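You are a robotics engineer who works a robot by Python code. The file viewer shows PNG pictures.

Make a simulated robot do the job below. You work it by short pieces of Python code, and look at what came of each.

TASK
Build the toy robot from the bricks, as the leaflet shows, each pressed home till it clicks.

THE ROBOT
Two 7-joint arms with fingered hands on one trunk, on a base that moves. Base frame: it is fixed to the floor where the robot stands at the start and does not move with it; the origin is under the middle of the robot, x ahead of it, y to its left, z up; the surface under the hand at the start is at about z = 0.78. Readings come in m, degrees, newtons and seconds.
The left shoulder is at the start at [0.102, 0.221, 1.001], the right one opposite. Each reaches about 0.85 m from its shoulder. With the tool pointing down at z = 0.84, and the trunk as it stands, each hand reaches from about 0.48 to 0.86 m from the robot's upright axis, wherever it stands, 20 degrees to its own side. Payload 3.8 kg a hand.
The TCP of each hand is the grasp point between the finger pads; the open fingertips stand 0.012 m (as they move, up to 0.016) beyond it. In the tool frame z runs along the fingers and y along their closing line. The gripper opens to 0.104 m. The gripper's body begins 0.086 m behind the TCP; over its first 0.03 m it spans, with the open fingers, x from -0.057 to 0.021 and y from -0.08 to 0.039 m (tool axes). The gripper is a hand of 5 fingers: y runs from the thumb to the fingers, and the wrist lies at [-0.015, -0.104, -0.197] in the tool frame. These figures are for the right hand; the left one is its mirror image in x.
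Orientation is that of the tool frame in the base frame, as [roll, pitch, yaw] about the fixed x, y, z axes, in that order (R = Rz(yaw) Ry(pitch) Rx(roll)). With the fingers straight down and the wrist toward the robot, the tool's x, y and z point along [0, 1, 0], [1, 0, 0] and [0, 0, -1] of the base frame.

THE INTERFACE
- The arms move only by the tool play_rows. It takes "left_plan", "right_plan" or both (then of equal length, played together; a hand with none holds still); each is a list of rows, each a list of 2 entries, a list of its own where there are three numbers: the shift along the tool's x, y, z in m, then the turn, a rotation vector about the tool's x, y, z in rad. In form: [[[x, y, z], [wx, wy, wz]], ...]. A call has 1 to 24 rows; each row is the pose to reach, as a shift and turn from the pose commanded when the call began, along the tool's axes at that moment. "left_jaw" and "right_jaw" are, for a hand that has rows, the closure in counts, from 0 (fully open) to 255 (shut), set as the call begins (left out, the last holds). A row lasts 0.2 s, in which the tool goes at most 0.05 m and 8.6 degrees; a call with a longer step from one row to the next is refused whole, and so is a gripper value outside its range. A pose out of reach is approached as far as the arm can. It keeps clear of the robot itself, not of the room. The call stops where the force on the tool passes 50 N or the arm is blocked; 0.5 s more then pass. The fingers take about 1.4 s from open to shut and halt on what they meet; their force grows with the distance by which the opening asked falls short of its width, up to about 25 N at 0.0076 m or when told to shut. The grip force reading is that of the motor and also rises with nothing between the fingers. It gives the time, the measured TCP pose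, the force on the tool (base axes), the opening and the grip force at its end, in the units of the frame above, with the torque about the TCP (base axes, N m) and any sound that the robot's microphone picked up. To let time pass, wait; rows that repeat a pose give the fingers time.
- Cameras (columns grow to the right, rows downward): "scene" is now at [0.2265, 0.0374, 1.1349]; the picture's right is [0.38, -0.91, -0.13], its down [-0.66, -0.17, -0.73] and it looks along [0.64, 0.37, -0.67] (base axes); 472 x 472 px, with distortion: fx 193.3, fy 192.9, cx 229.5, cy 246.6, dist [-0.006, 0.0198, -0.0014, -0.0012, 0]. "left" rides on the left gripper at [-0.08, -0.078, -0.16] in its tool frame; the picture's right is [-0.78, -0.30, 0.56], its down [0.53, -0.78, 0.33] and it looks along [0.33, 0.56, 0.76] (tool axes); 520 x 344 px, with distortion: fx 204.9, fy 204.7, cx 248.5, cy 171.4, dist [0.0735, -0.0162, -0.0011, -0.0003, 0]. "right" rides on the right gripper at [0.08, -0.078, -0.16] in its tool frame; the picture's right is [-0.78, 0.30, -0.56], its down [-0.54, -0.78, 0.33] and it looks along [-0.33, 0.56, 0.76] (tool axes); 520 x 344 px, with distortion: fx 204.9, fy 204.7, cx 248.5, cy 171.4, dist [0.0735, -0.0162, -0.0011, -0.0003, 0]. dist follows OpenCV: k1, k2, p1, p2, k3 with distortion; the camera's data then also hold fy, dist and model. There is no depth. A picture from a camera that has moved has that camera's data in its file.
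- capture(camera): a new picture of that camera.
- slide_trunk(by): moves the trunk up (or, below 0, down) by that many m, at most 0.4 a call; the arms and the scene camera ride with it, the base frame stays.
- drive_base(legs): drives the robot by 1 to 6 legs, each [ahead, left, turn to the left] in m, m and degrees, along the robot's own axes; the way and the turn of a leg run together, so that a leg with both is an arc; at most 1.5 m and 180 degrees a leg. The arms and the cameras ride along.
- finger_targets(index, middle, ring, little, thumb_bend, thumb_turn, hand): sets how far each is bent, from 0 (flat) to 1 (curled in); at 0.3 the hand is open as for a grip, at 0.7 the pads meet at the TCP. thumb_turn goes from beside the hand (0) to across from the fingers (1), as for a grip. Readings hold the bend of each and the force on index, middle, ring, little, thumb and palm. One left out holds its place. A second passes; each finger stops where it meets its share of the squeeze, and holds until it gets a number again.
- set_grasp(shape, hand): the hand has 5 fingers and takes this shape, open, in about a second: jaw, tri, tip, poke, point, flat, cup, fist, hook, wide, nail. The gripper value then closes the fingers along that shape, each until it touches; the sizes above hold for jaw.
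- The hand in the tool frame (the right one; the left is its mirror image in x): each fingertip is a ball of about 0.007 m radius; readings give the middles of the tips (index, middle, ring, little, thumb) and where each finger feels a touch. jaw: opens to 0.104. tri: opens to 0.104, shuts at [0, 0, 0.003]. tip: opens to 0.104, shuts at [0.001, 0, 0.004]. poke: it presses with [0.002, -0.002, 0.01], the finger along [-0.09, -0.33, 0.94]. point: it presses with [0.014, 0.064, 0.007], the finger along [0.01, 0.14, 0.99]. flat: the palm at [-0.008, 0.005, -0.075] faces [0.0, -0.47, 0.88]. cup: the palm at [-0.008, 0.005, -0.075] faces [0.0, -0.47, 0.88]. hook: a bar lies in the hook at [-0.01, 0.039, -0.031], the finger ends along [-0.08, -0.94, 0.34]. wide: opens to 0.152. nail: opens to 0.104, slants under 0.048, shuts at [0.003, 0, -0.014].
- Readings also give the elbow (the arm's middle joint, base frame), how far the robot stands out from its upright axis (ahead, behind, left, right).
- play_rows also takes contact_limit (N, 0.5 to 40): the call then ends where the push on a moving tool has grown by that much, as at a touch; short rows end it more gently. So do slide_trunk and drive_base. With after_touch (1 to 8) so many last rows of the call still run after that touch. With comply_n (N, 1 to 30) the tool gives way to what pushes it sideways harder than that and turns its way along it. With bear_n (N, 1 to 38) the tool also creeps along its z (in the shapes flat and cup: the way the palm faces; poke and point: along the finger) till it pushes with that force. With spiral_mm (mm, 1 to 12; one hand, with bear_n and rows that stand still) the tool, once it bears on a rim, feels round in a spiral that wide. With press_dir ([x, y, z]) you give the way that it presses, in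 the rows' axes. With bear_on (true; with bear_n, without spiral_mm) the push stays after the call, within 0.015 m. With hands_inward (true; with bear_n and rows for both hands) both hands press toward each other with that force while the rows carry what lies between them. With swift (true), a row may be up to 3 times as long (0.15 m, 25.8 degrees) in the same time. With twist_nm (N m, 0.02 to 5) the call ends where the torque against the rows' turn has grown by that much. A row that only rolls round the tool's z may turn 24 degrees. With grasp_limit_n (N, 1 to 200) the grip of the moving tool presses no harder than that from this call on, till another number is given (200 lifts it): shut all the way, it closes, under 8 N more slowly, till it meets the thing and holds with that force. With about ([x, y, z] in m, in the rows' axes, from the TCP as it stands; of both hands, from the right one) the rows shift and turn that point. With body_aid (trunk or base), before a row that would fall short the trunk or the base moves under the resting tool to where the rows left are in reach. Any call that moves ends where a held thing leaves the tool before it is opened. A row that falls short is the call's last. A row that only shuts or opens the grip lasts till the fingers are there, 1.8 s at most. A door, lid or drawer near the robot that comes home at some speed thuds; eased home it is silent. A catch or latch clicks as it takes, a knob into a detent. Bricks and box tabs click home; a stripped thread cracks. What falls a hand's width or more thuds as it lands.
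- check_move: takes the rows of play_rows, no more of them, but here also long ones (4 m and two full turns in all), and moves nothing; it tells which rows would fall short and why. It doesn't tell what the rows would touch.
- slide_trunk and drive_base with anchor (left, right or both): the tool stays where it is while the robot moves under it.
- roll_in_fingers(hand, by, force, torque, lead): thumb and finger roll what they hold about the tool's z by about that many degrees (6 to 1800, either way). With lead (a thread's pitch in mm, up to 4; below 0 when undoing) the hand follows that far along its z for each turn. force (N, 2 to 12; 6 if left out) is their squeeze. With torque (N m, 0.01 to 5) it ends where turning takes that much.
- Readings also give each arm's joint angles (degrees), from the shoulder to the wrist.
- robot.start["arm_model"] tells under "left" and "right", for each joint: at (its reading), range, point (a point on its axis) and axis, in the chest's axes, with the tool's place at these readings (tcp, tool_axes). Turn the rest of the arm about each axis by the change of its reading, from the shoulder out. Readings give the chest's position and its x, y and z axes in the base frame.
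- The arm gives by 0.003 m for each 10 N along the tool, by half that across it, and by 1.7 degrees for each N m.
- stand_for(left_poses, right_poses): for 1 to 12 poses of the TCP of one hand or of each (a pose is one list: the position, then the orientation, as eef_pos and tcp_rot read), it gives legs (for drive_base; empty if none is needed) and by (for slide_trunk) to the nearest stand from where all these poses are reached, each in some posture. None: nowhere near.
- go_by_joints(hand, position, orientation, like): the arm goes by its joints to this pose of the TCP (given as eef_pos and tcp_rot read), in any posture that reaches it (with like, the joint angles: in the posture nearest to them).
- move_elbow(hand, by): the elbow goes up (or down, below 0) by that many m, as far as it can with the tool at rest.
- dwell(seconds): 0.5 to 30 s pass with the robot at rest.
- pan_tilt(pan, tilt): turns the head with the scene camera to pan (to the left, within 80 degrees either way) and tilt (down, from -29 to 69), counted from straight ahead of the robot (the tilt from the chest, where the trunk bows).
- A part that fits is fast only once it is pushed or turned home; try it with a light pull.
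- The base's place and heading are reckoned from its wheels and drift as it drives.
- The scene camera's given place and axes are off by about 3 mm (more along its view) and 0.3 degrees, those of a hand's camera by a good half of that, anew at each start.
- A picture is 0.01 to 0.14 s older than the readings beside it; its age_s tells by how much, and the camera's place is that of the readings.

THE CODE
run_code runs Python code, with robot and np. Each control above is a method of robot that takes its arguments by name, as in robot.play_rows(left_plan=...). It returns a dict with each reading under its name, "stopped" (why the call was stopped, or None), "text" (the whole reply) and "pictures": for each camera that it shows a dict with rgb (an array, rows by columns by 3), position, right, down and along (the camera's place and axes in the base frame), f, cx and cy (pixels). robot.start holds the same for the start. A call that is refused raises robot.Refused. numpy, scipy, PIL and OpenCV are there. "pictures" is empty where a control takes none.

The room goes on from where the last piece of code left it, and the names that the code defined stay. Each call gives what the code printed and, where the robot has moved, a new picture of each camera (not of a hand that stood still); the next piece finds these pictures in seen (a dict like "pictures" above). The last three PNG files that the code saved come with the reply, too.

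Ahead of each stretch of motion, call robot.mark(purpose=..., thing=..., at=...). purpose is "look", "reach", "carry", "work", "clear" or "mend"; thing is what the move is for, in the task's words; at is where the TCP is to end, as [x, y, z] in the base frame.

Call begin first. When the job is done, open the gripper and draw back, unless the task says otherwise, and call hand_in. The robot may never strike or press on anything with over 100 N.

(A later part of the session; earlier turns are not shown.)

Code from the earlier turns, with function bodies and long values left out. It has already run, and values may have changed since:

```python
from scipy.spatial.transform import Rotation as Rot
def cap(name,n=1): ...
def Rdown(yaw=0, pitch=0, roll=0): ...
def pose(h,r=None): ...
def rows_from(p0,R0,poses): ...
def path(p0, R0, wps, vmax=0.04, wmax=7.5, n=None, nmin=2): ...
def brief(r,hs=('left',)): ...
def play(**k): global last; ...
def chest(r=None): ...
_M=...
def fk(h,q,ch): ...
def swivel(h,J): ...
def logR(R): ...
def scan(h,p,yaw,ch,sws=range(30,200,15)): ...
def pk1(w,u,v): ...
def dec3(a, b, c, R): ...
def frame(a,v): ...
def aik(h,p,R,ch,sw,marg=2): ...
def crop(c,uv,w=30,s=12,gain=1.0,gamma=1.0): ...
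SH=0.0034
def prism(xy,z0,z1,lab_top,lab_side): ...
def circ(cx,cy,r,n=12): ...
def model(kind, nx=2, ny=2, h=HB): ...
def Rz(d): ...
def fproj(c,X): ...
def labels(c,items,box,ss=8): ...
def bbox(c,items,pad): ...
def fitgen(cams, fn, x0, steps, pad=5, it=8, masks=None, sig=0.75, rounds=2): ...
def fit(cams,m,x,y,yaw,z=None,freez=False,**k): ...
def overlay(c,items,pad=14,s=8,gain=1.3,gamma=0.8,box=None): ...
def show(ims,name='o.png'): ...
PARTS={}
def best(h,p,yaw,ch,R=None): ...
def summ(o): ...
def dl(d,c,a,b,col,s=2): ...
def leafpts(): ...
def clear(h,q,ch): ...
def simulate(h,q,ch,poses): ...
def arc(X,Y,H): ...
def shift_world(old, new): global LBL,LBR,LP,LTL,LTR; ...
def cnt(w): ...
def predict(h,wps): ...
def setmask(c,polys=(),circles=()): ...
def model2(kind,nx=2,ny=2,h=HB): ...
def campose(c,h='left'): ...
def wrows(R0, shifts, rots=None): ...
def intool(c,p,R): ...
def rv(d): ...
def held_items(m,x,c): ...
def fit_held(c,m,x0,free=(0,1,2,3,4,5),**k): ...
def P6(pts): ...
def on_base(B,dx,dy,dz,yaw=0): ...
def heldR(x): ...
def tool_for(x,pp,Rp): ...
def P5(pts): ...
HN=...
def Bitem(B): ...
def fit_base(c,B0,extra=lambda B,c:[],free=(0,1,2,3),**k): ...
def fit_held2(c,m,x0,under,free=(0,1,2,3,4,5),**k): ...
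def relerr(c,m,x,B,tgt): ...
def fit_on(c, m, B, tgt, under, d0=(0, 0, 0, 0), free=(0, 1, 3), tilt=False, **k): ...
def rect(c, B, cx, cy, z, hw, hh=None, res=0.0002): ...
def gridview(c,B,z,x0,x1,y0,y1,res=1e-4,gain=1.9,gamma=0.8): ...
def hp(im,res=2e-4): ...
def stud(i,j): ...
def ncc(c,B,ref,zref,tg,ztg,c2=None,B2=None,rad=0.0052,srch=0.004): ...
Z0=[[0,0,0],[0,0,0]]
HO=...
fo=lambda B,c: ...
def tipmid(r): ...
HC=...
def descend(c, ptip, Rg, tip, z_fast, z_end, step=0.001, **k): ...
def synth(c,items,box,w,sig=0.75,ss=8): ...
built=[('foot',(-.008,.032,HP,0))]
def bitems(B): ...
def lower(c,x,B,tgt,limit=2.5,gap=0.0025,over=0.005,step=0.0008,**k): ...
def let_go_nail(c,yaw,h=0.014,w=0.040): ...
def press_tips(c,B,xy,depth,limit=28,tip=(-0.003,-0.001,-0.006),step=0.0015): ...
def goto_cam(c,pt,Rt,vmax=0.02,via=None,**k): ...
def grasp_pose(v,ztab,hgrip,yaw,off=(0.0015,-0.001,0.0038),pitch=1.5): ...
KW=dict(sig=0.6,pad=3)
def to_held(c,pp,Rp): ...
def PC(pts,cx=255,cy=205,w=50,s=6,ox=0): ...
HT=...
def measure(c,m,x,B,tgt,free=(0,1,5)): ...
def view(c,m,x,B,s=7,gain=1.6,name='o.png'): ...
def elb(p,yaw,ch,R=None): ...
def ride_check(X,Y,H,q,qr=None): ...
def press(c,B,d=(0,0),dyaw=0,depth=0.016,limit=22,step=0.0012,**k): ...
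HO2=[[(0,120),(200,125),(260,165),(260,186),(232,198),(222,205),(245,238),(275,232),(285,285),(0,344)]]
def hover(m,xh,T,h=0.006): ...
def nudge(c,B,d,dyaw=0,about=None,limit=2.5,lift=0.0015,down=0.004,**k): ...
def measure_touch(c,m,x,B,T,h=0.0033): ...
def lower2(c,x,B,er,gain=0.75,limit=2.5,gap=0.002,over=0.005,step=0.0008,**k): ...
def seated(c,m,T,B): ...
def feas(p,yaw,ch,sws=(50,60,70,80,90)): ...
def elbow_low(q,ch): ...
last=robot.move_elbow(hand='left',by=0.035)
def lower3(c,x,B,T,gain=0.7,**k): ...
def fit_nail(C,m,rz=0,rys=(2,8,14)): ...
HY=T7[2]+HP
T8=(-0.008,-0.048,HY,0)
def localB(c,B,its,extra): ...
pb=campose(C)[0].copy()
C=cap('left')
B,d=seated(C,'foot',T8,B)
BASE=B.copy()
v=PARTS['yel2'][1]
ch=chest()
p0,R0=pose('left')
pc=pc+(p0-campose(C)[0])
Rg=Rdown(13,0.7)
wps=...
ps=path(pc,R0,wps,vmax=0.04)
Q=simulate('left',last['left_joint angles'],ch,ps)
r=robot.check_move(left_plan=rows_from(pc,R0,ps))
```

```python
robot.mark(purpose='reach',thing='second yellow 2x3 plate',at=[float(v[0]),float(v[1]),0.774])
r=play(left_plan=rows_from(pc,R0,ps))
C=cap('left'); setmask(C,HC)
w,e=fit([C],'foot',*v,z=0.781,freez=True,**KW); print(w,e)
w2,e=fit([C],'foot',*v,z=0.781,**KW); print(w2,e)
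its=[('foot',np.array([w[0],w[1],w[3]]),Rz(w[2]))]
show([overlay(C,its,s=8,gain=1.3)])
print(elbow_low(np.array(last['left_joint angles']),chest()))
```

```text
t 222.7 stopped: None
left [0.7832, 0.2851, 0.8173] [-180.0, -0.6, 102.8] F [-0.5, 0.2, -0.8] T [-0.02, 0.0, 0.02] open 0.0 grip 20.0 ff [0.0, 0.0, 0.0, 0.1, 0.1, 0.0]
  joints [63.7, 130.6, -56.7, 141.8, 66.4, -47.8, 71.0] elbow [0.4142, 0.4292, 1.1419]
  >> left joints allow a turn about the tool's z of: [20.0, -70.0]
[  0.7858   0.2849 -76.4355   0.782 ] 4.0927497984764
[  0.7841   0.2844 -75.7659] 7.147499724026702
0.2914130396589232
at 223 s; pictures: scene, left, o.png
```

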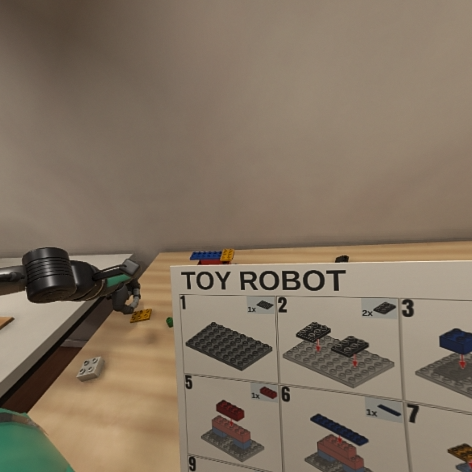

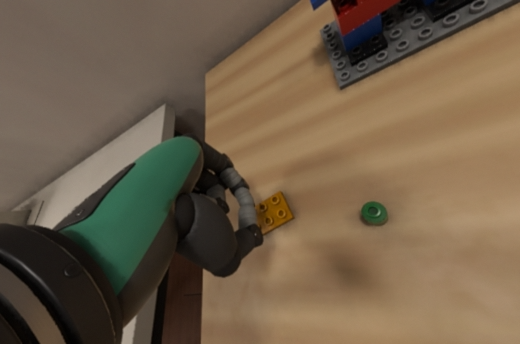

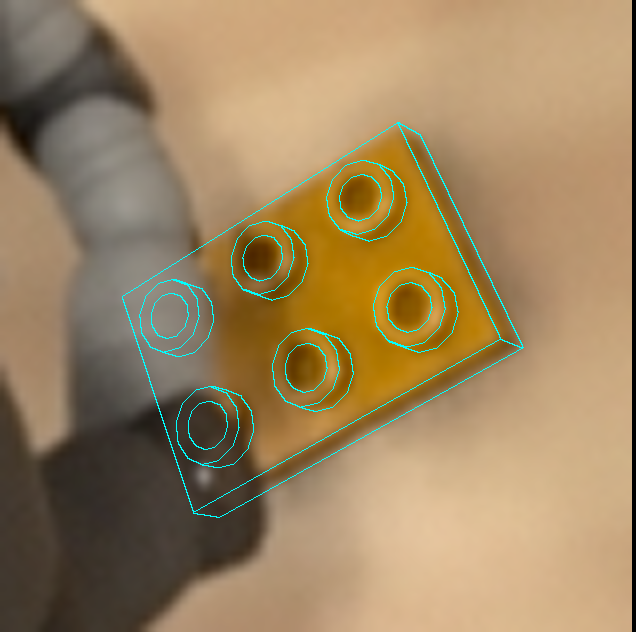

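```python
g,e=fit([C],'green',*PARTS['green'][1],z=0.782,**KW); print('green',g,e); Cgreen=C
print(globals().get('tip'),globals().get('TIP'))
tipn=np.array([0.0005,-0.0012,-0.006])
Rg=Rdown(w[2]+90,0.7)
r=descend(C,[w[0],w[1],0.78],Rg,tipn,0.035,0.049,left_jaw=cnt(0.043),contact_limit=3)
C=cap('left'); setmask(C,HO)
w3,e=fit([C],'foot',*w[:3],z=w[3],freez=True,**KW); print(w3,e)
p,R=campose(C); print(R.T@(np.array([w3[0],w3[1],w3[3]])-p)*1000)
print([k for k in last if 'tip' in k], last.get('left_fingertips'))
show([overlay(C,[('foot',np.array([w3[0],w3[1],w3[3]]),Rz(w3[2]))],s=7,pad=25)])
```

```text
green [ 0.7617  0.1921 41.908 ] 5.755831640780075
None None
t 226.9 stopped: stopped in row 19 (left hand): the force on the tool changed by as much as was asked; the commanded pose now lies on the row's line, as far along as the tool got
left [0.7873, 0.2859, 0.7742] [179.5, 0.3, 103.7] F [-0.5, -0.5, 1.1] T [0.03, 0.01, -0.02] open 0.0437 grip 0.1 ff [0.6, 0.0, 0.0, 0.0, 0.7, 0.0]
  joints [61.8, 125.7, -64.2, 140.8, 52.8, -45.6, 80.1] elbow [0.4412, 0.4397, 1.1241]
  >> left_touch: [[-0.005, 0.0247, -0.0067], -, -, -, [0.0017, -0.0246, -0.0077]]
  >> left joints allow a turn about the tool's z of: [20.0, -70.0]
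  >> stopped in row 19 (left hand): the force on the tool changed by as much as was asked; the commanded pose now lies on the row's line, as far along as the tool got
[  0.786    0.2847 -76.5333   0.7814] 3.542202921746941
[-1.0029 -1.9217 -7.9805]
['left_fingertips', 'right_fingertips'] [[-0.0015, 0.0291, -0.0143], [0.0092, -0.0031, -0.0474], [0.0248, -0.0072, -0.0555], [0.0366, -0.0083, -0.0622], [-0.0012, -0.0289, -0.0152]]
at 227 s; pictures: scene, left, o.png
```

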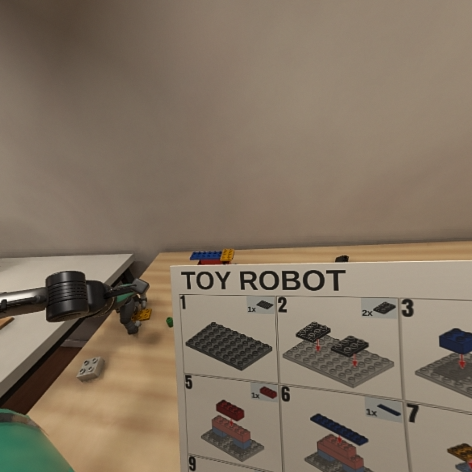

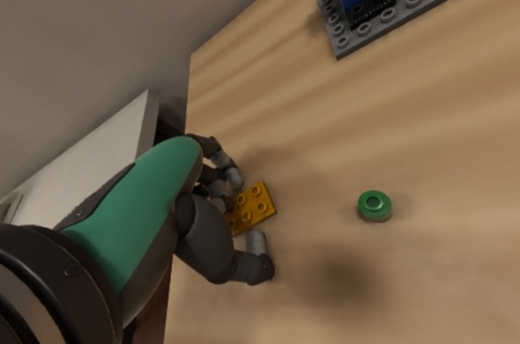

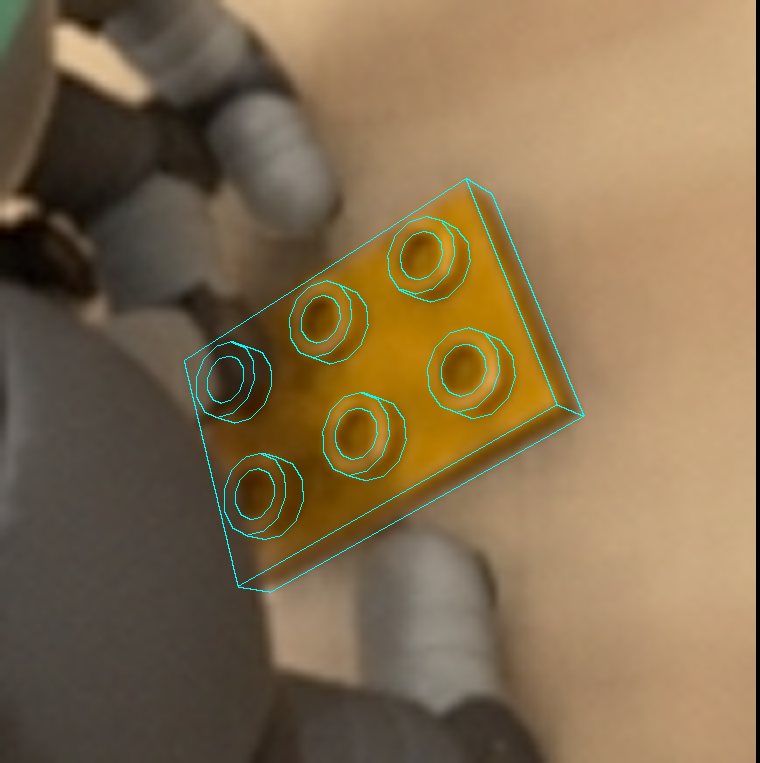

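```python
Cgreen2=C
r=play(left_plan=[Z0]*3,left_jaw=255,grasp_limit_n=5,bear_n=3)
p,R=pose('left')
pt,_=on_base(BASE,-0.008,0.048,0.0768,0)
robot.mark(purpose='carry',thing='second yellow 2x3 plate',at=[float(pt[0]),float(pt[1]),float(pt[2])])
r=play(left_plan=wrows(R,[[0,0,z/1000] for z in (1,4,10,18,26,32)]))
C=cap('left'); setmask(C,HN)
x,x6=fit_nail(C,'foot')
show([overlay(C,held_items('foot',x,C),s=7,pad=25)])
```

```text
t 228.4 stopped: None
left [0.7857, 0.2863, 0.7718] [179.5, 0.3, 103.7] F [-0.6, 0.5, 3.8] T [-0.01, 0.01, 0.02] open 0.0279 grip 4.6 ff [6.5, 0.0, 0.1, 0.1, 7.2, 0.0]
  joints [61.8, 125.5, -64.3, 140.7, 52.6, -45.7, 80.2] elbow [0.4376, 0.4425, 1.1222]
  >> left_mean force: [-0.68, 0.16, 3.31]
  >> left_touch: [[-0.0017, 0.0157, -0.0105], -, -, -, [-0.0008, -0.0163, -0.0105]]
  >> right_mean force: [0.06, -0.08, 0.01]
  >> left joints allow a turn about the tool's z of: [20.0, -70.0]
t 230.1 stopped: None
left [0.7871, 0.2867, 0.8041] [179.5, 0.3, 103.7] F [0.5, -0.4, 1.6] T [-0.01, -0.04, -0.01] open 0.0267 grip 4.9 ff [5.2, 0.0, 0.1, 0.1, 5.3, 0.0]
  joints [62.7, 128.9, -59.2, 141.1, 61.6, -46.4, 74.7] elbow [0.4234, 0.4347, 1.1356]
  >> left_touch: [[-0.001, 0.0146, -0.0099], -, -, -, [-0.0003, -0.0159, -0.0105]]
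  >> left joints allow a turn about the tool's z of: [20.0, -70.0]
[ 0.001   0.0004 -0.004   0.7     6.9866 -0.37  ] 4.4
[ 0.0009  0.0004 -0.004   0.7     6.6934 -0.3508] 4.4
[ 0.001   0.0003 -0.004   0.7     7.0038 -0.5555] 4.39
6dof [-0.0001 -0.0011 -0.0062  2.151   7.0607 -0.7501] 4.348109291725972
at 230 s; pictures: scene, left, o.png
```

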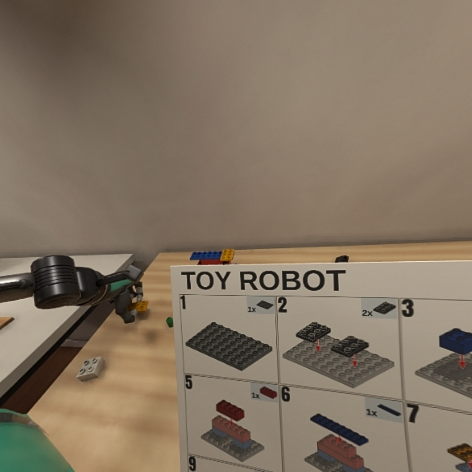

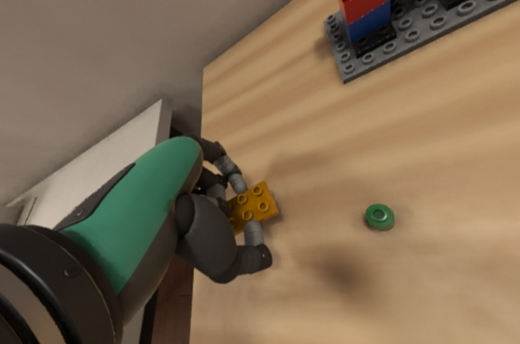

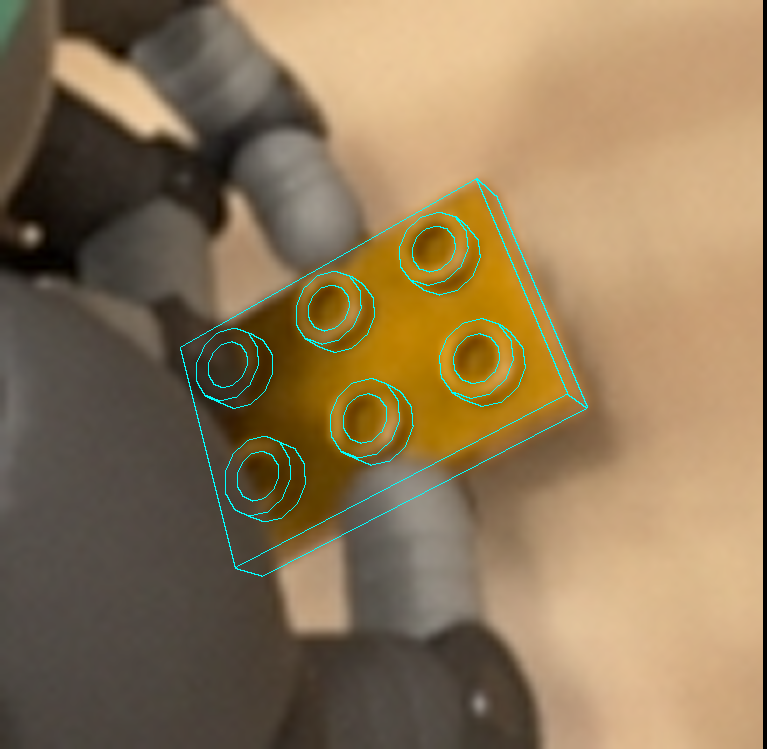

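```python
T9=(-0.008,0.048,HY,0)
xh=np.array([0.0003,-0.0013,-0.0057,1.5,12,-0.6])
pt,Rt=hover('foot',xh,T9,0.011); print(pt,Rot.from_matrix(Rt).as_euler('xyz',degrees=True))
p,R=campose(C)
via=[(np.array([0.81,0.265,0.86]),Rdown(-10,0.7,2)),(np.array([0.895,0.195,0.892]),Rdown(-70,0.7,9))]
print(Rot.from_matrix(Rdown(-93,0.7,12)).as_euler('xyz',degrees=True),Rot.from_matrix(Rdown(-93,0.7,-12)).as_euler('xyz',degrees=True))
```

```text
[0.9346 0.1588 0.8666] [178.4777  11.9986  -3.4439]
[179.3 -12.   -3. ] [179.3  12.   -3. ]
at 230 s; pictures: none, as the robot has not moved
```

```python
via=[(np.array([0.81,0.265,0.86]),Rdown(-10,0.7,-2)),(np.array([0.895,0.195,0.89]),Rdown(-70,0.7,-9))]
ps=path(p,R,via+[(pt,Rt)],vmax=0.03); print(len(ps))
Q=simulate('left',last['left_joint angles'],chest(),ps); print(all(ok for q,ok in Q),Q[-1][0].round(),min(elbow_low(q,chest()) for q,ok in Q))
rr=robot.check_move(left_plan=rows_from(p,R,ps)); print(rr['text'][:200])
if 'every row is in reach' in rr['text']:
    r=play(left_plan=rows_from(p,R,ps))
    C=cap('left'); setmask(C,HN)
    B,x2,er=measure(C,'foot',xh,BASE,T9,free=(0,1,4,5))
    view(C,'foot',x2,B)
```

```text
15
True [  88.   55.  -43.   60.  106. -106.  -61.] 0.11151030221955427
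every row is in reach
left fingertips at the last pose, as now bent (base frame): [[0.932, 0.14, 0.881], [0.954, 0.163, 0.92], [0.972, 0.164, 0.923], [0.985, 0.164, 0.927], [0.936, 0.182, 0.881]]
t 233.5 stopped: None
left [0.9337, 0.1591, 0.8668] [178.5, 11.7, -3.4] F [0.2, -0.5, -0.3] T [0.01, 0.0, 0.01] open 0.0267 grip 5.0 ff [4.0, 0.0, 0.0, 0.1, 4.0, 0.1]
  joints [87.8, 56.1, -44.1, 61.0, 106.8, -104.9, -60.6] elbow [0.682, 0.3284, 0.9629]
  >> left_touch: [[0.002, 0.015, -0.0083], -, -, -, [0.0007, -0.0175, -0.0071]]
  >> left joints allow a turn about the tool's z of: [20.0, -210.0]
B [ 0.9414  0.1117 -2.7094  0.7811] 6.44 held [ 0.3109 -1.4866 -5.7     1.5    14.187   0.7268] 5.8 
  err mm [-0.8031 -0.472  13.8247] deg [-0.0108 -2.3874 -1.3662]
at 234 s; pictures: scene, left, o.png
```

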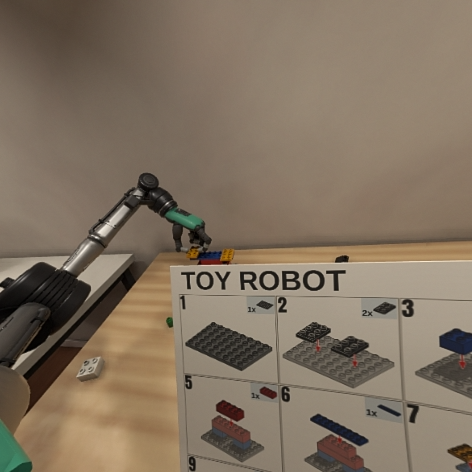

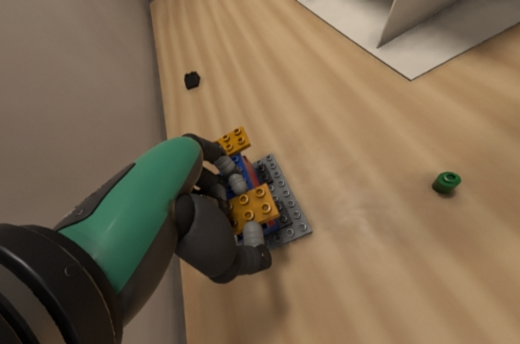

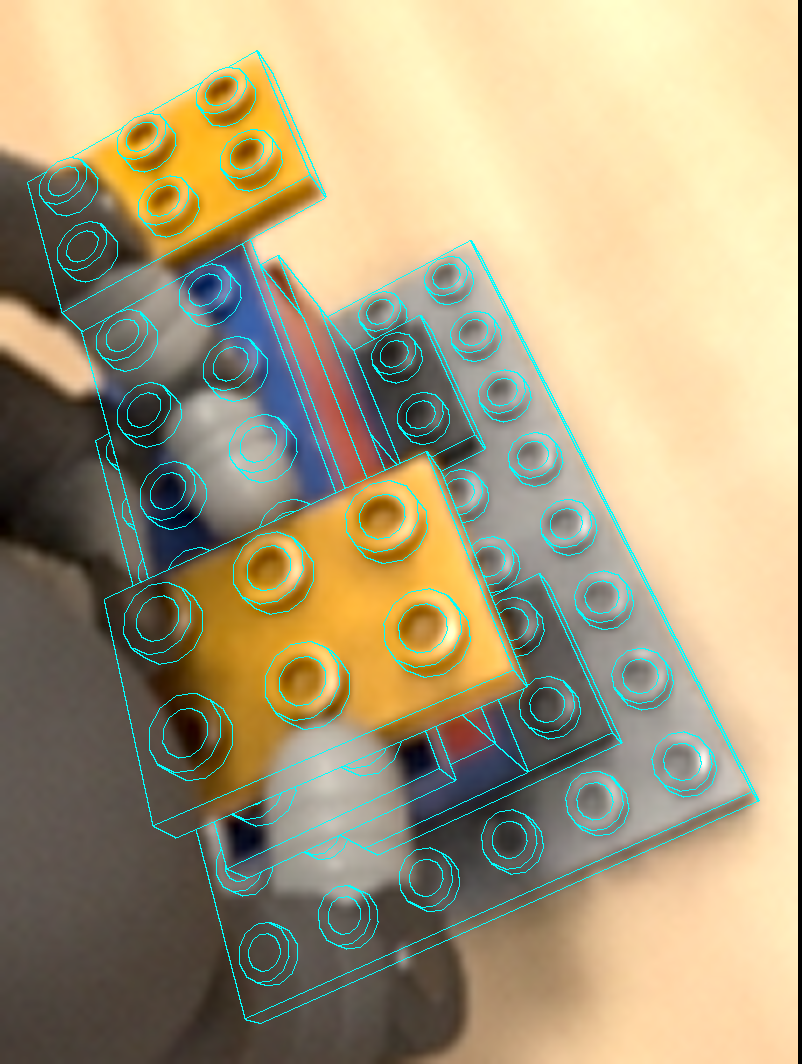

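```python
pt,Rt=tool_for(x2,*on_base(B,*T9))
robot.mark(purpose='work',thing='second yellow 2x3 plate',at=[float(v) for v in pt])
r=lower3(C,x2,B,T9)
C=cap('left'); setmask(C,HN)
B,x2,d=measure_touch(C,'foot',x2,B,T9)
view(C,'foot',x2,B)
```

```text
t 235.6 stopped: stopped in row 8 (left hand): the force on the tool changed by as much as was asked; the commanded pose now lies on the row's line, as far along as the tool got
left [0.9343, 0.1599, 0.8562] [178.4, 14.2, -2.1] F [0.8, 0.0, 0.0] T [0.02, 0.02, -0.02] open 0.027 grip 5.4 ff [4.4, 0.0, 0.0, 0.0, 4.5, 0.0]
  joints [87.4, 55.0, -44.4, 58.5, 106.6, -105.2, -60.1] elbow [0.6864, 0.3226, 0.9609]
  >> left_touch: [[0.0006, 0.0153, -0.0092], -, -, -, [0.001, -0.0163, -0.0078]]
  >> left joints allow a turn about the tool's z of: [20.0, -200.0]
  >> stopped in row 8 (left hand): the force on the tool changed by as much as was asked; the commanded pose now lies on the row's line, as far along as the tool got
B [ 0.9422  0.1121 -3.0664  0.7816] 5.97 held [-0.2963 -1.754  -5.7     1.5    14.187   1.4377] 5.46 
  err mm [-0.69    0.2045  3.6968] deg [-0.0567 -0.1403 -0.2875]
  level at 3.3 mm [-0.6525  0.0115  3.3    -0.2827  0.      0.    ] 5.41
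at 236 s; pictures: scene, left, o.png
```

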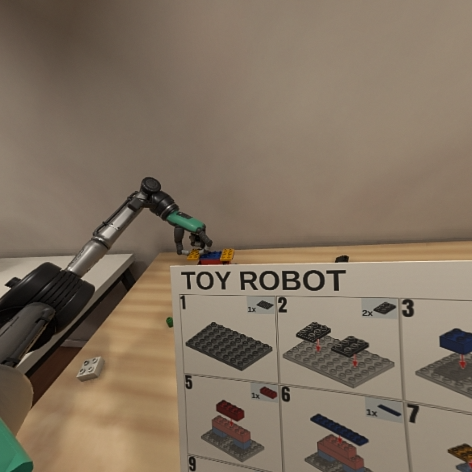

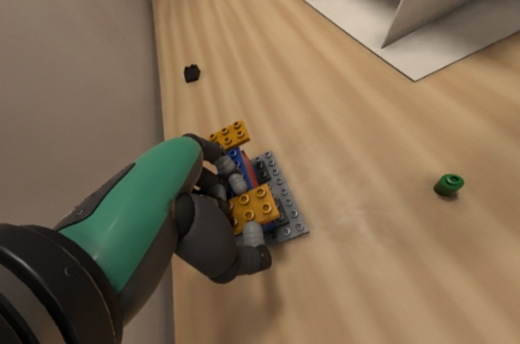

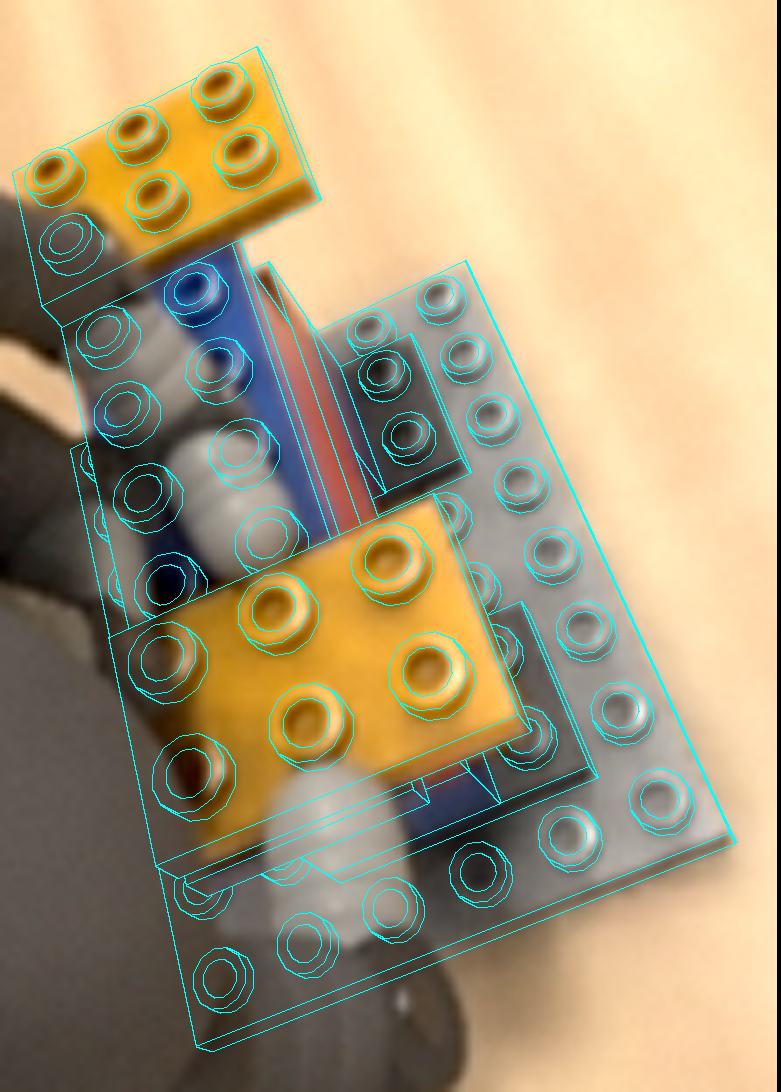

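```python
r=let_go_nail(C,-93,0.016,0.040)
C=cap('left'); setmask(C,HO)
B,e=fit_base(C,B,lambda B,c:bitems(B)+[('foot',*on_base(B,T9[0],T9[1],T9[2]+SH,0))],**KW)
d,e,it=fit_on(C,'foot',B,T9,[Bitem(B)]+bitems(B),(0,0,0.0033,0),**KW); print(B,d*[1000,1000,1000,1,1,1],e)
its=[Bitem(B)]+bitems(B)+list(it)
b=bbox(C,its,6); b=(max(b[0],205),b[1],b[2],b[3]); show([overlay(C,its,box=b,s=7,gain=1.6)])
```

```text
t 238.0 stopped: None
left [0.9354, 0.1598, 0.8724] [179.8, 0.2, -2.9] F [0.1, 0.1, 0.2] T [-0.03, 0.01, 0.03] open 0.0407 grip 0.0 ff [0.1, 0.0, 0.0, 0.0, 0.0, 0.1]
  joints [82.3, 63.1, -40.5, 74.5, 105.8, -95.4, -61.7] elbow [0.6635, 0.3571, 0.9624]
  >> left joints allow a turn about the tool's z of: [40.0, -240.0]
[ 0.9424  0.111  -2.5362  0.7818] [-0.0565  0.018   3.3    -0.3725  0.      0.    ] 5.057630288007382
at 238 s; pictures: scene, left, o.png
```

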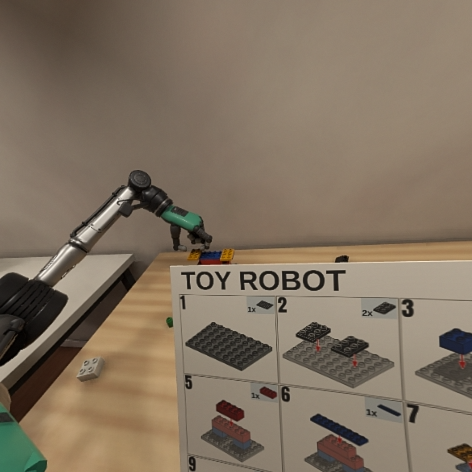

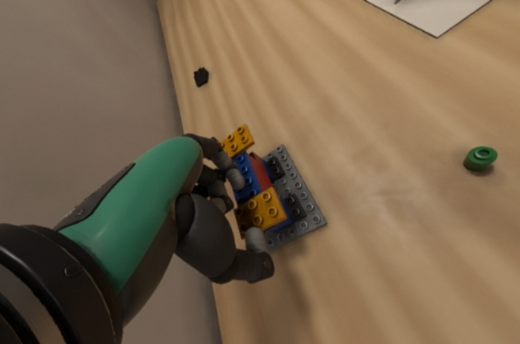

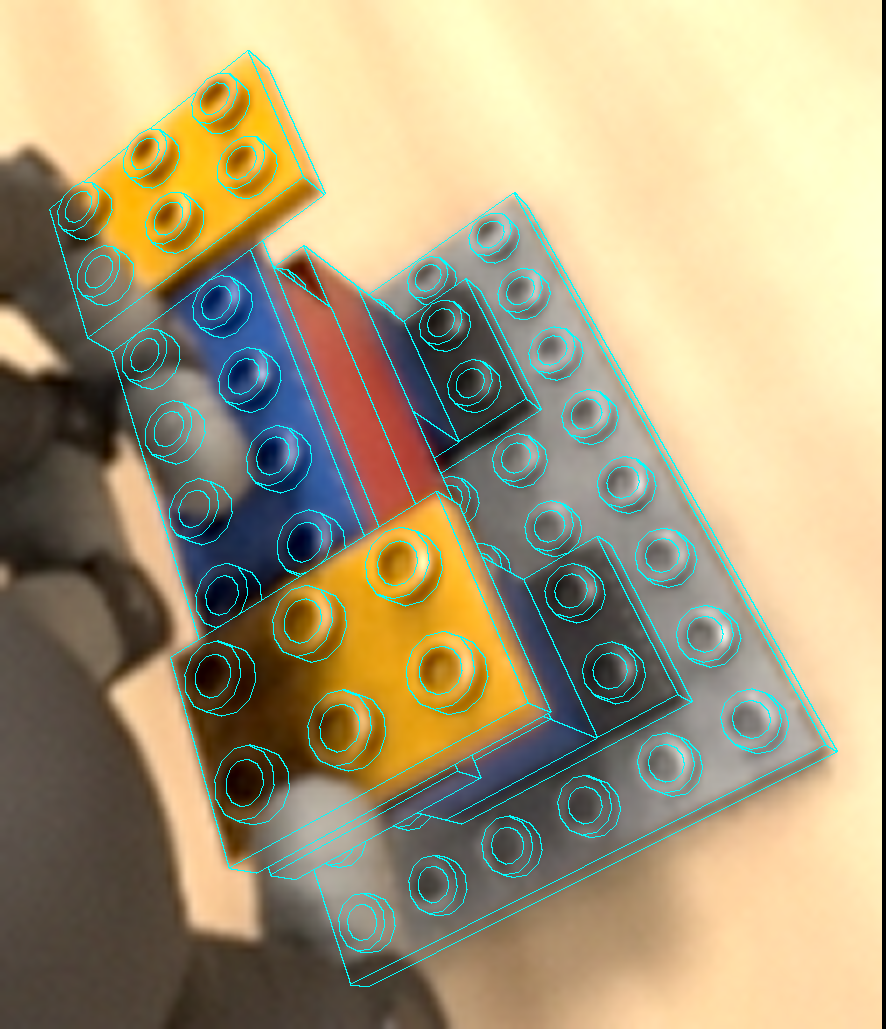

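```python
pb=pose('left')[0].copy()
r=press_tips(C,B,(0.0,0.046),0.027,limit=24)
C=cap('left'); setmask(C,HC)
B,d=seated(C,'foot',T9,B)
for h in (0,0.0033):
    d,e,it=fit_on(C,'foot',B,T9,[Bitem(B)]+bitems(B),(0,0,h,0),**KW); print(h,d*[1000,1000,1000,1,1,1],e)
```

```text
lat [ 0.0107 -0.0018  0.    ]
t 240.3 stopped: None
left [0.9354, 0.1596, 0.8725] [179.6, 0.3, -2.8] F [0.6, -1.2, -0.7] T [0.01, 0.0, 0.03] open 0.0 grip 19.4 ff [0.0, 0.0, 0.1, 0.1, 0.0, 0.0]
  joints [82.4, 63.1, -40.5, 74.4, 105.9, -95.5, -61.7] elbow [0.6586, 0.3589, 0.9623]
  >> left_mean force: [0.02, 0.0, -0.07]
  >> right_mean force: [0.09, -0.11, 0.03]
  >> left joints allow a turn about the tool's z of: [40.0, -240.0]
t 244.1 stopped: None
left [0.9453, 0.1579, 0.8586] [179.3, -0.5, -2.7] F [3.3, 1.0, 21.2] T [0.07, 0.05, 0.0] open 0.0 grip 20.2 ff [0.0, 0.1, 0.0, 0.0, 0.1, 0.0]
  joints [81.6, 61.3, -40.6, 71.4, 104.5, -94.2, -64.2] elbow [0.6646, 0.3494, 0.9569]
  >> left joints allow a turn about the tool's z of: [40.0, -240.0]
  >> heard: click
[ 0.9408  0.1127 -2.8622  0.7826] offset if seated [-0.1933  0.2164  0.     -0.355   0.      0.    ] 4.58
0 [-0.1933  0.2164  0.     -0.355   0.      0.    ] 4.579029323277192
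0.0033 [-0.2157  0.0844  3.3    -0.2428  0.      0.    ] 7.043098029718656
at 244 s; pictures: scene, left
```

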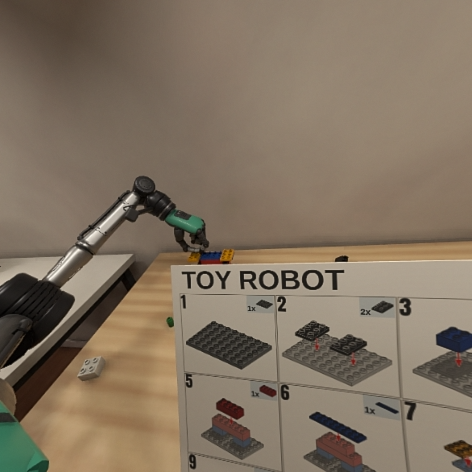

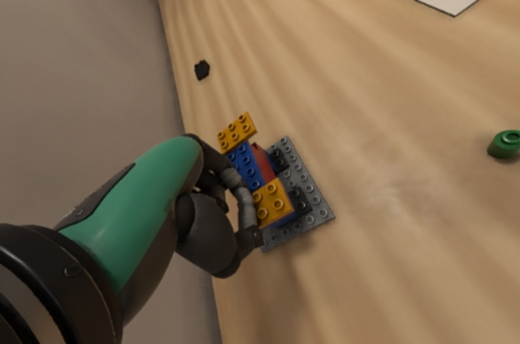

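```python
built.append(('foot',T9)); BASE=B.copy()
v=PARTS['white'][1]; ch=chest()
p0,R0=pose('left'); pc=pb+np.array([0.0107,-0.0018,-0.026]); print(p0,pc)
pg,Rg=grasp_pose(v,0.7815,0.0135,v[2]-90,off=(0.0005,-0.0008,0.0038)); print(pg)
wps=[(np.array([p0[0]-0.001,p0[1],0.882]),R0),(np.array([0.89,0.195,0.90]),Rdown(-90,0.7)),(np.array([0.72,0.29,0.865]),Rdown(-78,1.2)),(pg+[0,0,0.034],Rg)]
ps=path(pc,R0,wps,vmax=0.04); print(len(ps))
Q=simulate('left',last['left_joint angles'],ch,ps+[(pg,Rg)])
for (q,ok),(p,R) in list(zip(Q,ps+[(pg,Rg)])):
    J=fk('left',q,ch)[2]; print(p.round(3),q.round(),ok,round(swivel('left',J)),round(elbow_low(q,ch),3),J[3].round(2),(clear('left',q,ch).min()*1000).round())
r=robot.check_move(left_plan=rows_from(pc,R0,ps+[(pg,Rg)])); print(r['text'][:800])
```

```text
[0.9453 0.1579 0.8586] [0.9461 0.158  0.8464]
[0.6518 0.3177 0.7988]
11
[0.946 0.158 0.86 ] [ 82.  61. -41.  72. 105. -94. -64.] True 62 0.109 [0.66 0.35 0.96] 93.0
[0.943 0.159 0.885] [ 84.  61. -40.  72. 105. -97. -62.] True 60 0.115 [0.66 0.35 0.96] 93.0
[0.908 0.183 0.898] [ 79.  70. -37.  81. 110. -95. -59.] True 65 0.125 [0.63 0.39 0.97] 93.0
[0.87  0.207 0.899] [ 71.  83. -34.  91. 119. -89. -58.] True 75 0.152 [0.59 0.42 1.  ] 93.0
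[0.834 0.229 0.895] [ 63.  99. -36. 100. 131. -79. -63.] True 90 0.207 [0.53 0.44 1.04] 93.0
[0.798 0.25  0.887] [ 63. 113. -45. 107. 141. -71. -70.] True 103 0.249 [0.48 0.45 1.09] 93.0
[0.761 0.27  0.877] [ 67. 123. -54. 114. 146. -68. -75.] True 109 0.268 [0.44 0.44 1.11] 93.0
[0.724 0.288 0.866] [ 71. 131. -62. 120. 148. -66. -79.] True 112 0.277 [0.4  0.44 1.12] 93.0
[0.688 0.304 0.852] [ 75. 139. -70. 124. 149. -64. -84.] True 114 0.281 [0.36 0.43 1.13] 93.0
[0.661 0.314 0.838] [ 77. 144. -75. 127. 149. -64. -87.] True 115 0.282 [0.33 0.42 1.13] 93.0
[0.652 0.318 0.833] [ 77. 146. -77. 128. 148. -64. -89.] True 115 0.282 [0.32 0.41 1.13] 93.0
[0.652 0.318 0.799] [ 77. 143. -83. 128. 146. -59. -91.] True 117 0.275 [0.33 0.42 1.12] 93.0
every row is in reach
left fingertips at the last pose, as now bent (base frame): [[0.648, 0.315, 0.819], [0.66, 0.324, 0.862], [0.676, 0.331, 0.869], [0.687, 0.335, 0.874], [0.648, 0.325, 0.819]]
at 244 s; pictures: scene
```

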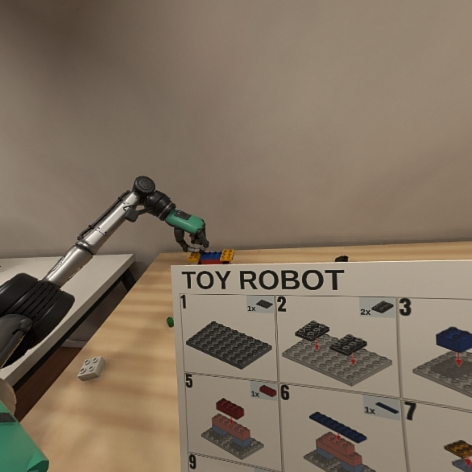

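```python
robot.mark(purpose='reach',thing='white 2x2 brick',at=[float(a) for a in pg])
r=play(left_plan=rows_from(pc,R0,ps))
last=robot.set_grasp(shape='tri',hand='left'); brief(last,['left'])
C=cap('left'); setmask(C,HO2)
w,e=fit([C],'b22',*v,z=0.7815,freez=True,**KW); print(w,e)
its=[('b22',np.array([w[0],w[1],w[3]]),Rz(w[2]))]
show([overlay(C,its,s=8,gain=1.1)])
```

```text
t 246.8 stopped: None
left [0.6535, 0.318, 0.8349] [178.7, 0.8, 15.7] F [0.4, 0.3, 0.7] T [-0.01, 0.01, 0.05] open 0.0 grip 19.6 ff [0.0, 0.0, 0.0, 0.0, 0.0, 0.1]
  joints [93.6, 143.0, -80.6, 127.9, 137.3, -72.2, -77.2] elbow [0.3125, 0.4271, 1.0686]
  >> left joints allow a turn about the tool's z of: [140.0, -10.0]
t 247.7 stopped: None
left [0.6535, 0.3179, 0.8345] [178.7, 0.8, 15.6] F [-0.5, -0.5, -0.5] T [0.02, 0.02, 0.0] open 0.0943 grip 0.1 ff [0.0, 0.0, 0.0, 0.0, 0.0, 0.1]
  joints [93.6, 143.0, -80.6, 127.9, 137.3, -72.2, -77.4] elbow [0.3125, 0.4271, 1.0686]
[ 0.6548  0.3201 15.3131  0.7836] 4.771420250582924
at 248 s; pictures: scene, left, o.png
```

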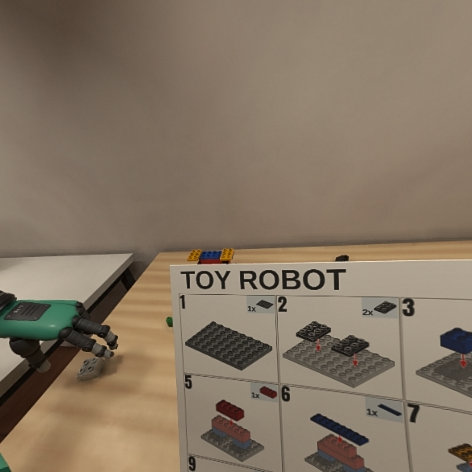

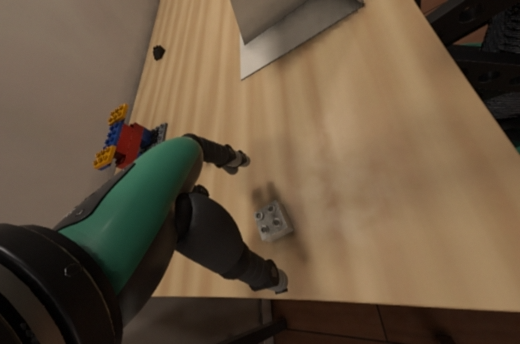

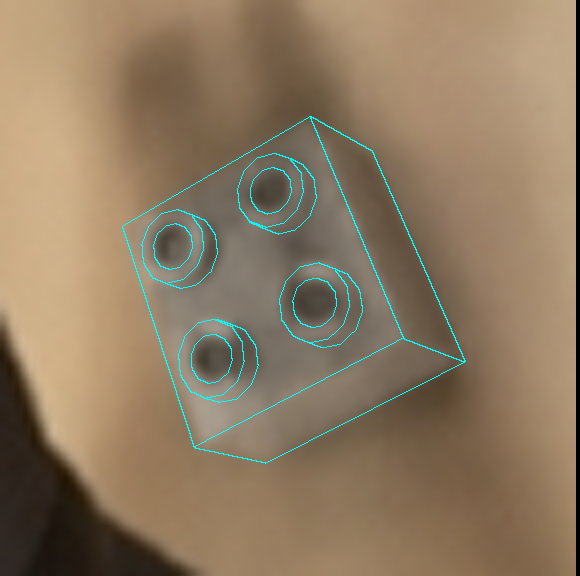

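```python
zt=0.7828
w2,e=fit([C],'b22',*w[:3],z=zt,**KW); print(w2,e)
pg,Rg=grasp_pose(w2,zt,0.0135,w2[2]-90,off=(0.0005,-0.0008,0.0038))
r=goto_cam(C,pg,Rg,vmax=0.008,left_jaw=cnt(0.048))
C=cap('left'); setmask(C,HT)
w3,e=fit([C],'b22',*w2,z=zt,freez=True,**KW); print(w3,e)
p,R=campose(C); print('brick base in tool',R.T@(np.array([w3[0],w3[1],w3[3]])-p)*1000, last['left_fingertips'])
show([overlay(C,[('b22',np.array([w3[0],w3[1],w3[3]]),Rz(w3[2]))],s=7,pad=25,gain=1.3)])
```

```text
[ 0.6552  0.3198 15.3653] 4.783858163961669
t 251.9 stopped: None
left [0.6545, 0.3207, 0.8004] [178.4, -0.1, 15.5] F [-0.1, -0.3, -0.1] T [0.02, 0.01, -0.03] open 0.0475 grip 0.0 ff [0.0, 0.0, 0.0, 0.0, 0.0, 0.1]
  joints [93.9, 142.1, -87.2, 127.9, 134.2, -67.4, -80.9] elbow [0.3164, 0.4325, 1.0601]
  >> left joints allow a turn about the tool's z of: [140.0, -10.0]
[ 0.6545  0.3192 15.169   0.7825] 4.371147737269736
brick base in tool [ 0.5264 -0.657  19.7156] [[-0.0089, 0.0307, 0.0034], [0.0094, 0.0315, 0.0047], [0.0251, -0.0068, -0.0547], [0.0365, -0.0092, -0.0619], [0.0002, -0.032, 0.0023]]
at 252 s; pictures: scene, left, o.png
```

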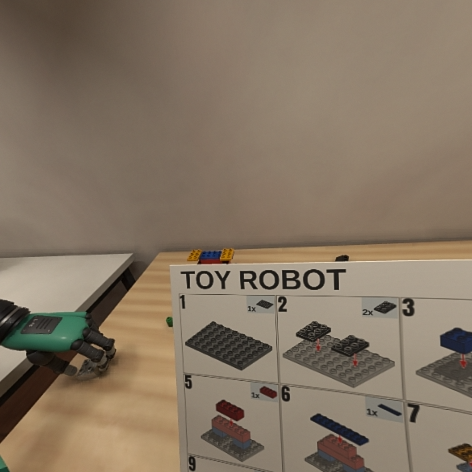

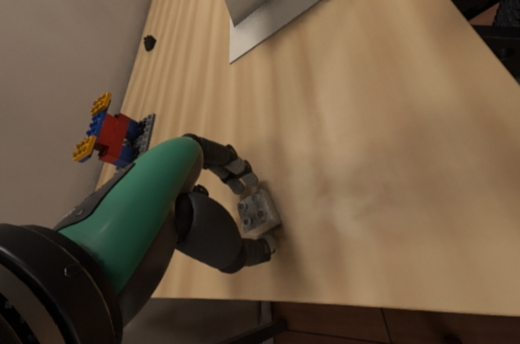

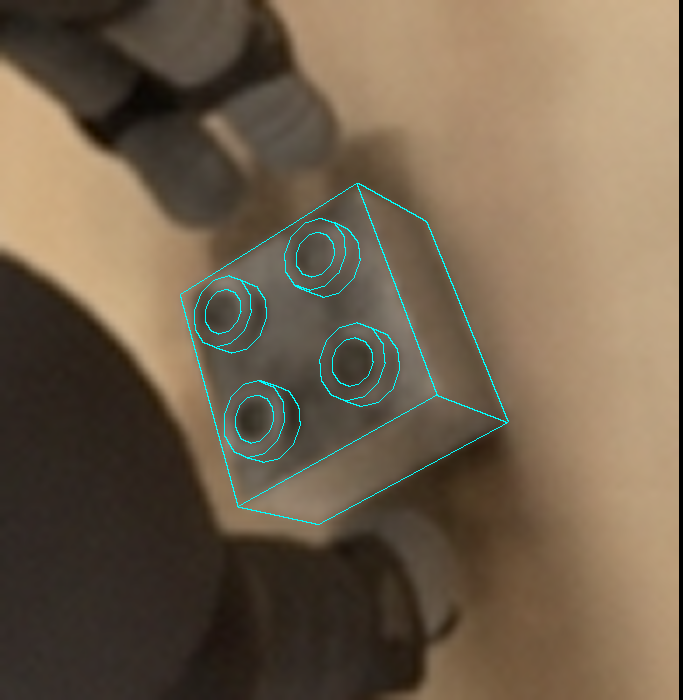

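```python
p,R=pose('left')
r=play(left_plan=wrows(R,[[0,0,-0.0025]]))
r=play(left_plan=[Z0],left_jaw=255,grasp_limit_n=10)
C=cap('left'); setmask(C,HT)
x0=to_held(C,np.array([w3[0],w3[1],w3[3]]),Rz(w3[2])); print(x0)
x,e=fit_held(C,'b22',x0,it=10,**KW); print(x*[1000,1000,1000,1,1,1],e)
show([overlay(C,held_items('b22',x,C),s=7,pad=25,gain=1.3)])
```

```text
t 252.4 stopped: None
left [0.6548, 0.3186, 0.7975] [178.4, -0.1, 15.5] F [-0.4, -0.3, -0.8] T [0.0, -0.01, 0.0] open 0.0476 grip 0.1 ff [0.1, 0.1, 0.0, 0.1, 0.0, 0.0]
  joints [93.9, 141.9, -87.6, 127.9, 134.0, -67.1, -81.0] elbow [0.3157, 0.4311, 1.059]
  >> left joints allow a turn about the tool's z of: [140.0, -10.0]
t 253.7 stopped: None
left [0.6548, 0.3186, 0.7975] [178.4, -0.1, 15.5] F [-0.4, 0.2, 0.7] T [0.04, -0.01, -0.01] open 0.0285 grip 9.5 ff [4.0, 3.8, 0.0, 0.0, 7.8, 0.1]
  joints [93.9, 141.9, -87.5, 127.9, 134.0, -67.1, -81.0] elbow [0.3157, 0.4311, 1.059]
  >> left_mean force: [0.21, 0.01, 0.01]
  >> left_touch: [[-0.0077, 0.0154, 0.0036], [0.0096, 0.0166, 0.0038], -, -, [-0.0002, -0.0158, 0.0038]]
  >> right_mean force: [-0.1, -0.16, 0.22]
  >> left joints allow a turn about the tool's z of: [140.0, -10.0]
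[-0.0011 -0.0013  0.0169  1.4396 -0.2408  0.2487]
[-0.4523  0.7822 17.7594 -1.6848 -3.8885  1.8116] 4.504507716258589
at 254 s; pictures: scene, left, o.png
```

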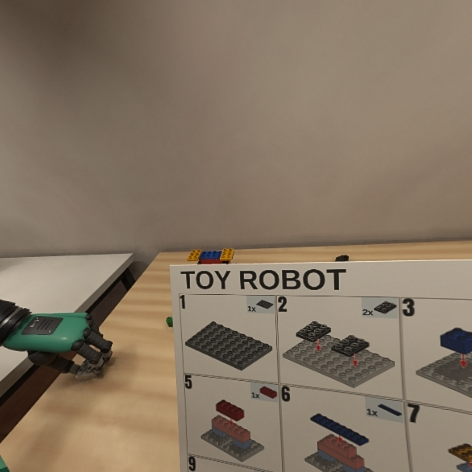

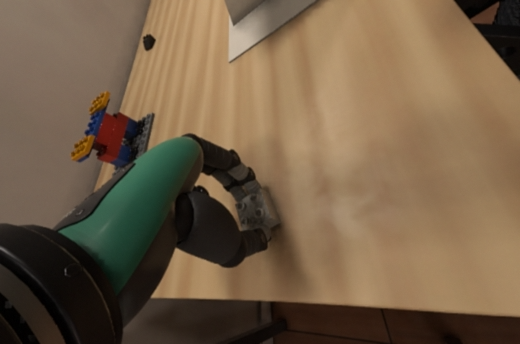

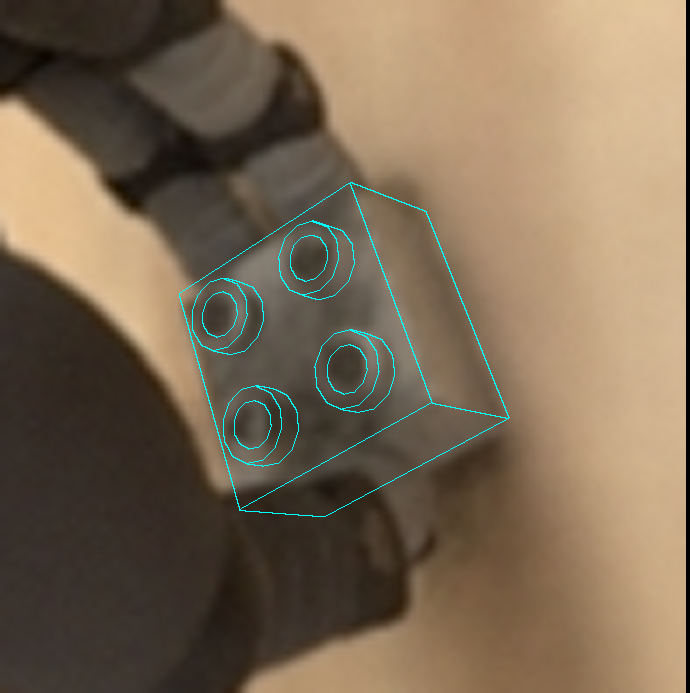

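```python
xh,e=fit_held(C,'b22',[0.0003,-0.0006,0.0173,1.44,-0.24,0.3],free=(0,1,5),it=10,**KW); print(xh*[1000,1000,1000,1,1,1],e)
T10=(0,0,HY,90)
pt,Rt=hover('b22',xh,T10,0.008); print(pt,Rot.from_matrix(Rt).as_euler('xyz',degrees=True))
p,R=campose(C)
via=[(p+[0.002,0,0.03],R),(np.array([0.76,0.245,0.89]),Rdown(-56,1.5)),(np.array([0.905,0.135,0.912]),Rdown(-12,1.5))]
ps=path(p,R,via+[(pt,Rt)],vmax=0.032); print(len(ps))
ch=chest(); Q=simulate('left',last['left_joint angles'],ch,ps)
for (q,ok),(pp,RR) in list(zip(Q,ps))[::2]+[(Q[-1],ps[-1])]:
    J=fk('left',q,ch)[2]; print(pp.round(3),q.round(),ok,round(swivel('left',J)),round(elbow_low(q,ch),3),(clear('left',q,ch).min()*1000).round())
rr=robot.check_move(left_plan=rows_from(p,R,ps)); print(rr['text'][:300])
```

```text
[ 0.2816 -0.3059 17.3     1.44   -0.24    2.0095] 4.604758842376205
[0.9406 0.1123 0.8881] [178.56    -0.24    89.1503]
15
[0.656 0.319 0.808] [ 94. 142. -85. 128. 135. -68. -80.] True 102 0.222 91.0
[0.669 0.312 0.849] [ 93. 141. -77. 127. 138. -71. -74.] True 100 0.228 91.0
[0.721 0.274 0.878] [ 88. 133. -67. 127. 136. -63. -56.] True 100 0.237 91.0
[0.773 0.235 0.893] [ 79. 125. -56. 126. 129. -54. -34.] True 102 0.249 91.0
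[0.822 0.197 0.904] [ 64. 118. -39. 125. 114. -48.  -5.] True 105 0.261 91.0
[0.871 0.16  0.91 ] [ 40. 109. -12. 122.  93. -55.  29.] True 102 0.253 91.0
[0.918 0.127 0.908] [  6. 118.  17. 115.  85. -55.  54.] True 113 0.291 91.0
[0.941 0.112 0.888] [ -4. 126.  21. 111.  83. -53.  66.] True 122 0.309 91.0
[0.941 0.112 0.888] [ -4. 126.  21. 111.  83. -53.  66.] True 122 0.309 91.0
every row is in reach
left fingertips at the last pose, as now bent (base frame): [[0.961, 0.105, 0.883], [0.962, 0.123, 0.883], [0.932, 0.139, 0.944], [0.931, 0.15, 0.95], [0.919, 0.115, 0.883]]
at 254 s; pictures: scene
```

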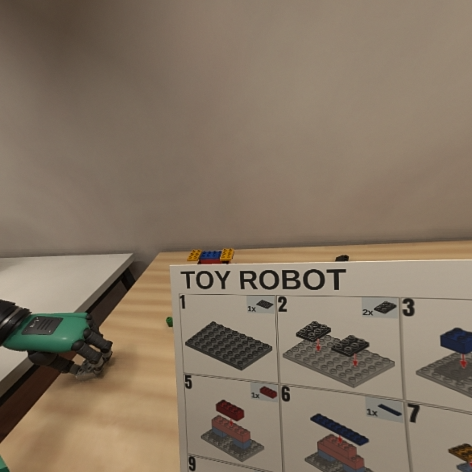

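```python
robot.mark(purpose='carry',thing='white 2x2 brick',at=[float(pt[0]),float(pt[1]),float(pt[2]-0.011)])
r=play(left_plan=rows_from(p,R,ps))
C=cap('left'); setmask(C,HT)
B,x2,er=measure(C,'b22',xh,BASE,T10)
view(C,'b22',x2,B,gain=1.3)
```

```text
t 257.3 stopped: None
left [0.9394, 0.1141, 0.8855] [178.7, -0.3, 89.2] F [-0.1, -0.8, 0.2] T [0.01, 0.03, 0.02] open 0.0266 grip 10.3 ff [4.5, 4.3, 0.0, 0.0, 8.8, 0.0]
  joints [-2.9, 126.1, 19.3, 111.1, 83.2, -52.0, 66.2] elbow [0.6031, 0.3557, 1.1617]
  >> left_touch: [[-0.0081, 0.016, 0.004], [0.0078, 0.0163, 0.0043], -, -, [0.0003, -0.0159, 0.0023]]
  >> left joints allow a turn about the tool's z of: [150.0, -110.0]
B [ 0.9397  0.1126 -3.2862  0.7816] 4.42 held [ 0.9731 -0.9917 17.3     1.44   -0.24    0.0842] 4.77 
  err mm [-0.1878  1.8139 12.2779] deg [-0.0016 -0.1158  2.1965]
at 257 s; pictures: scene, left, o.png
```

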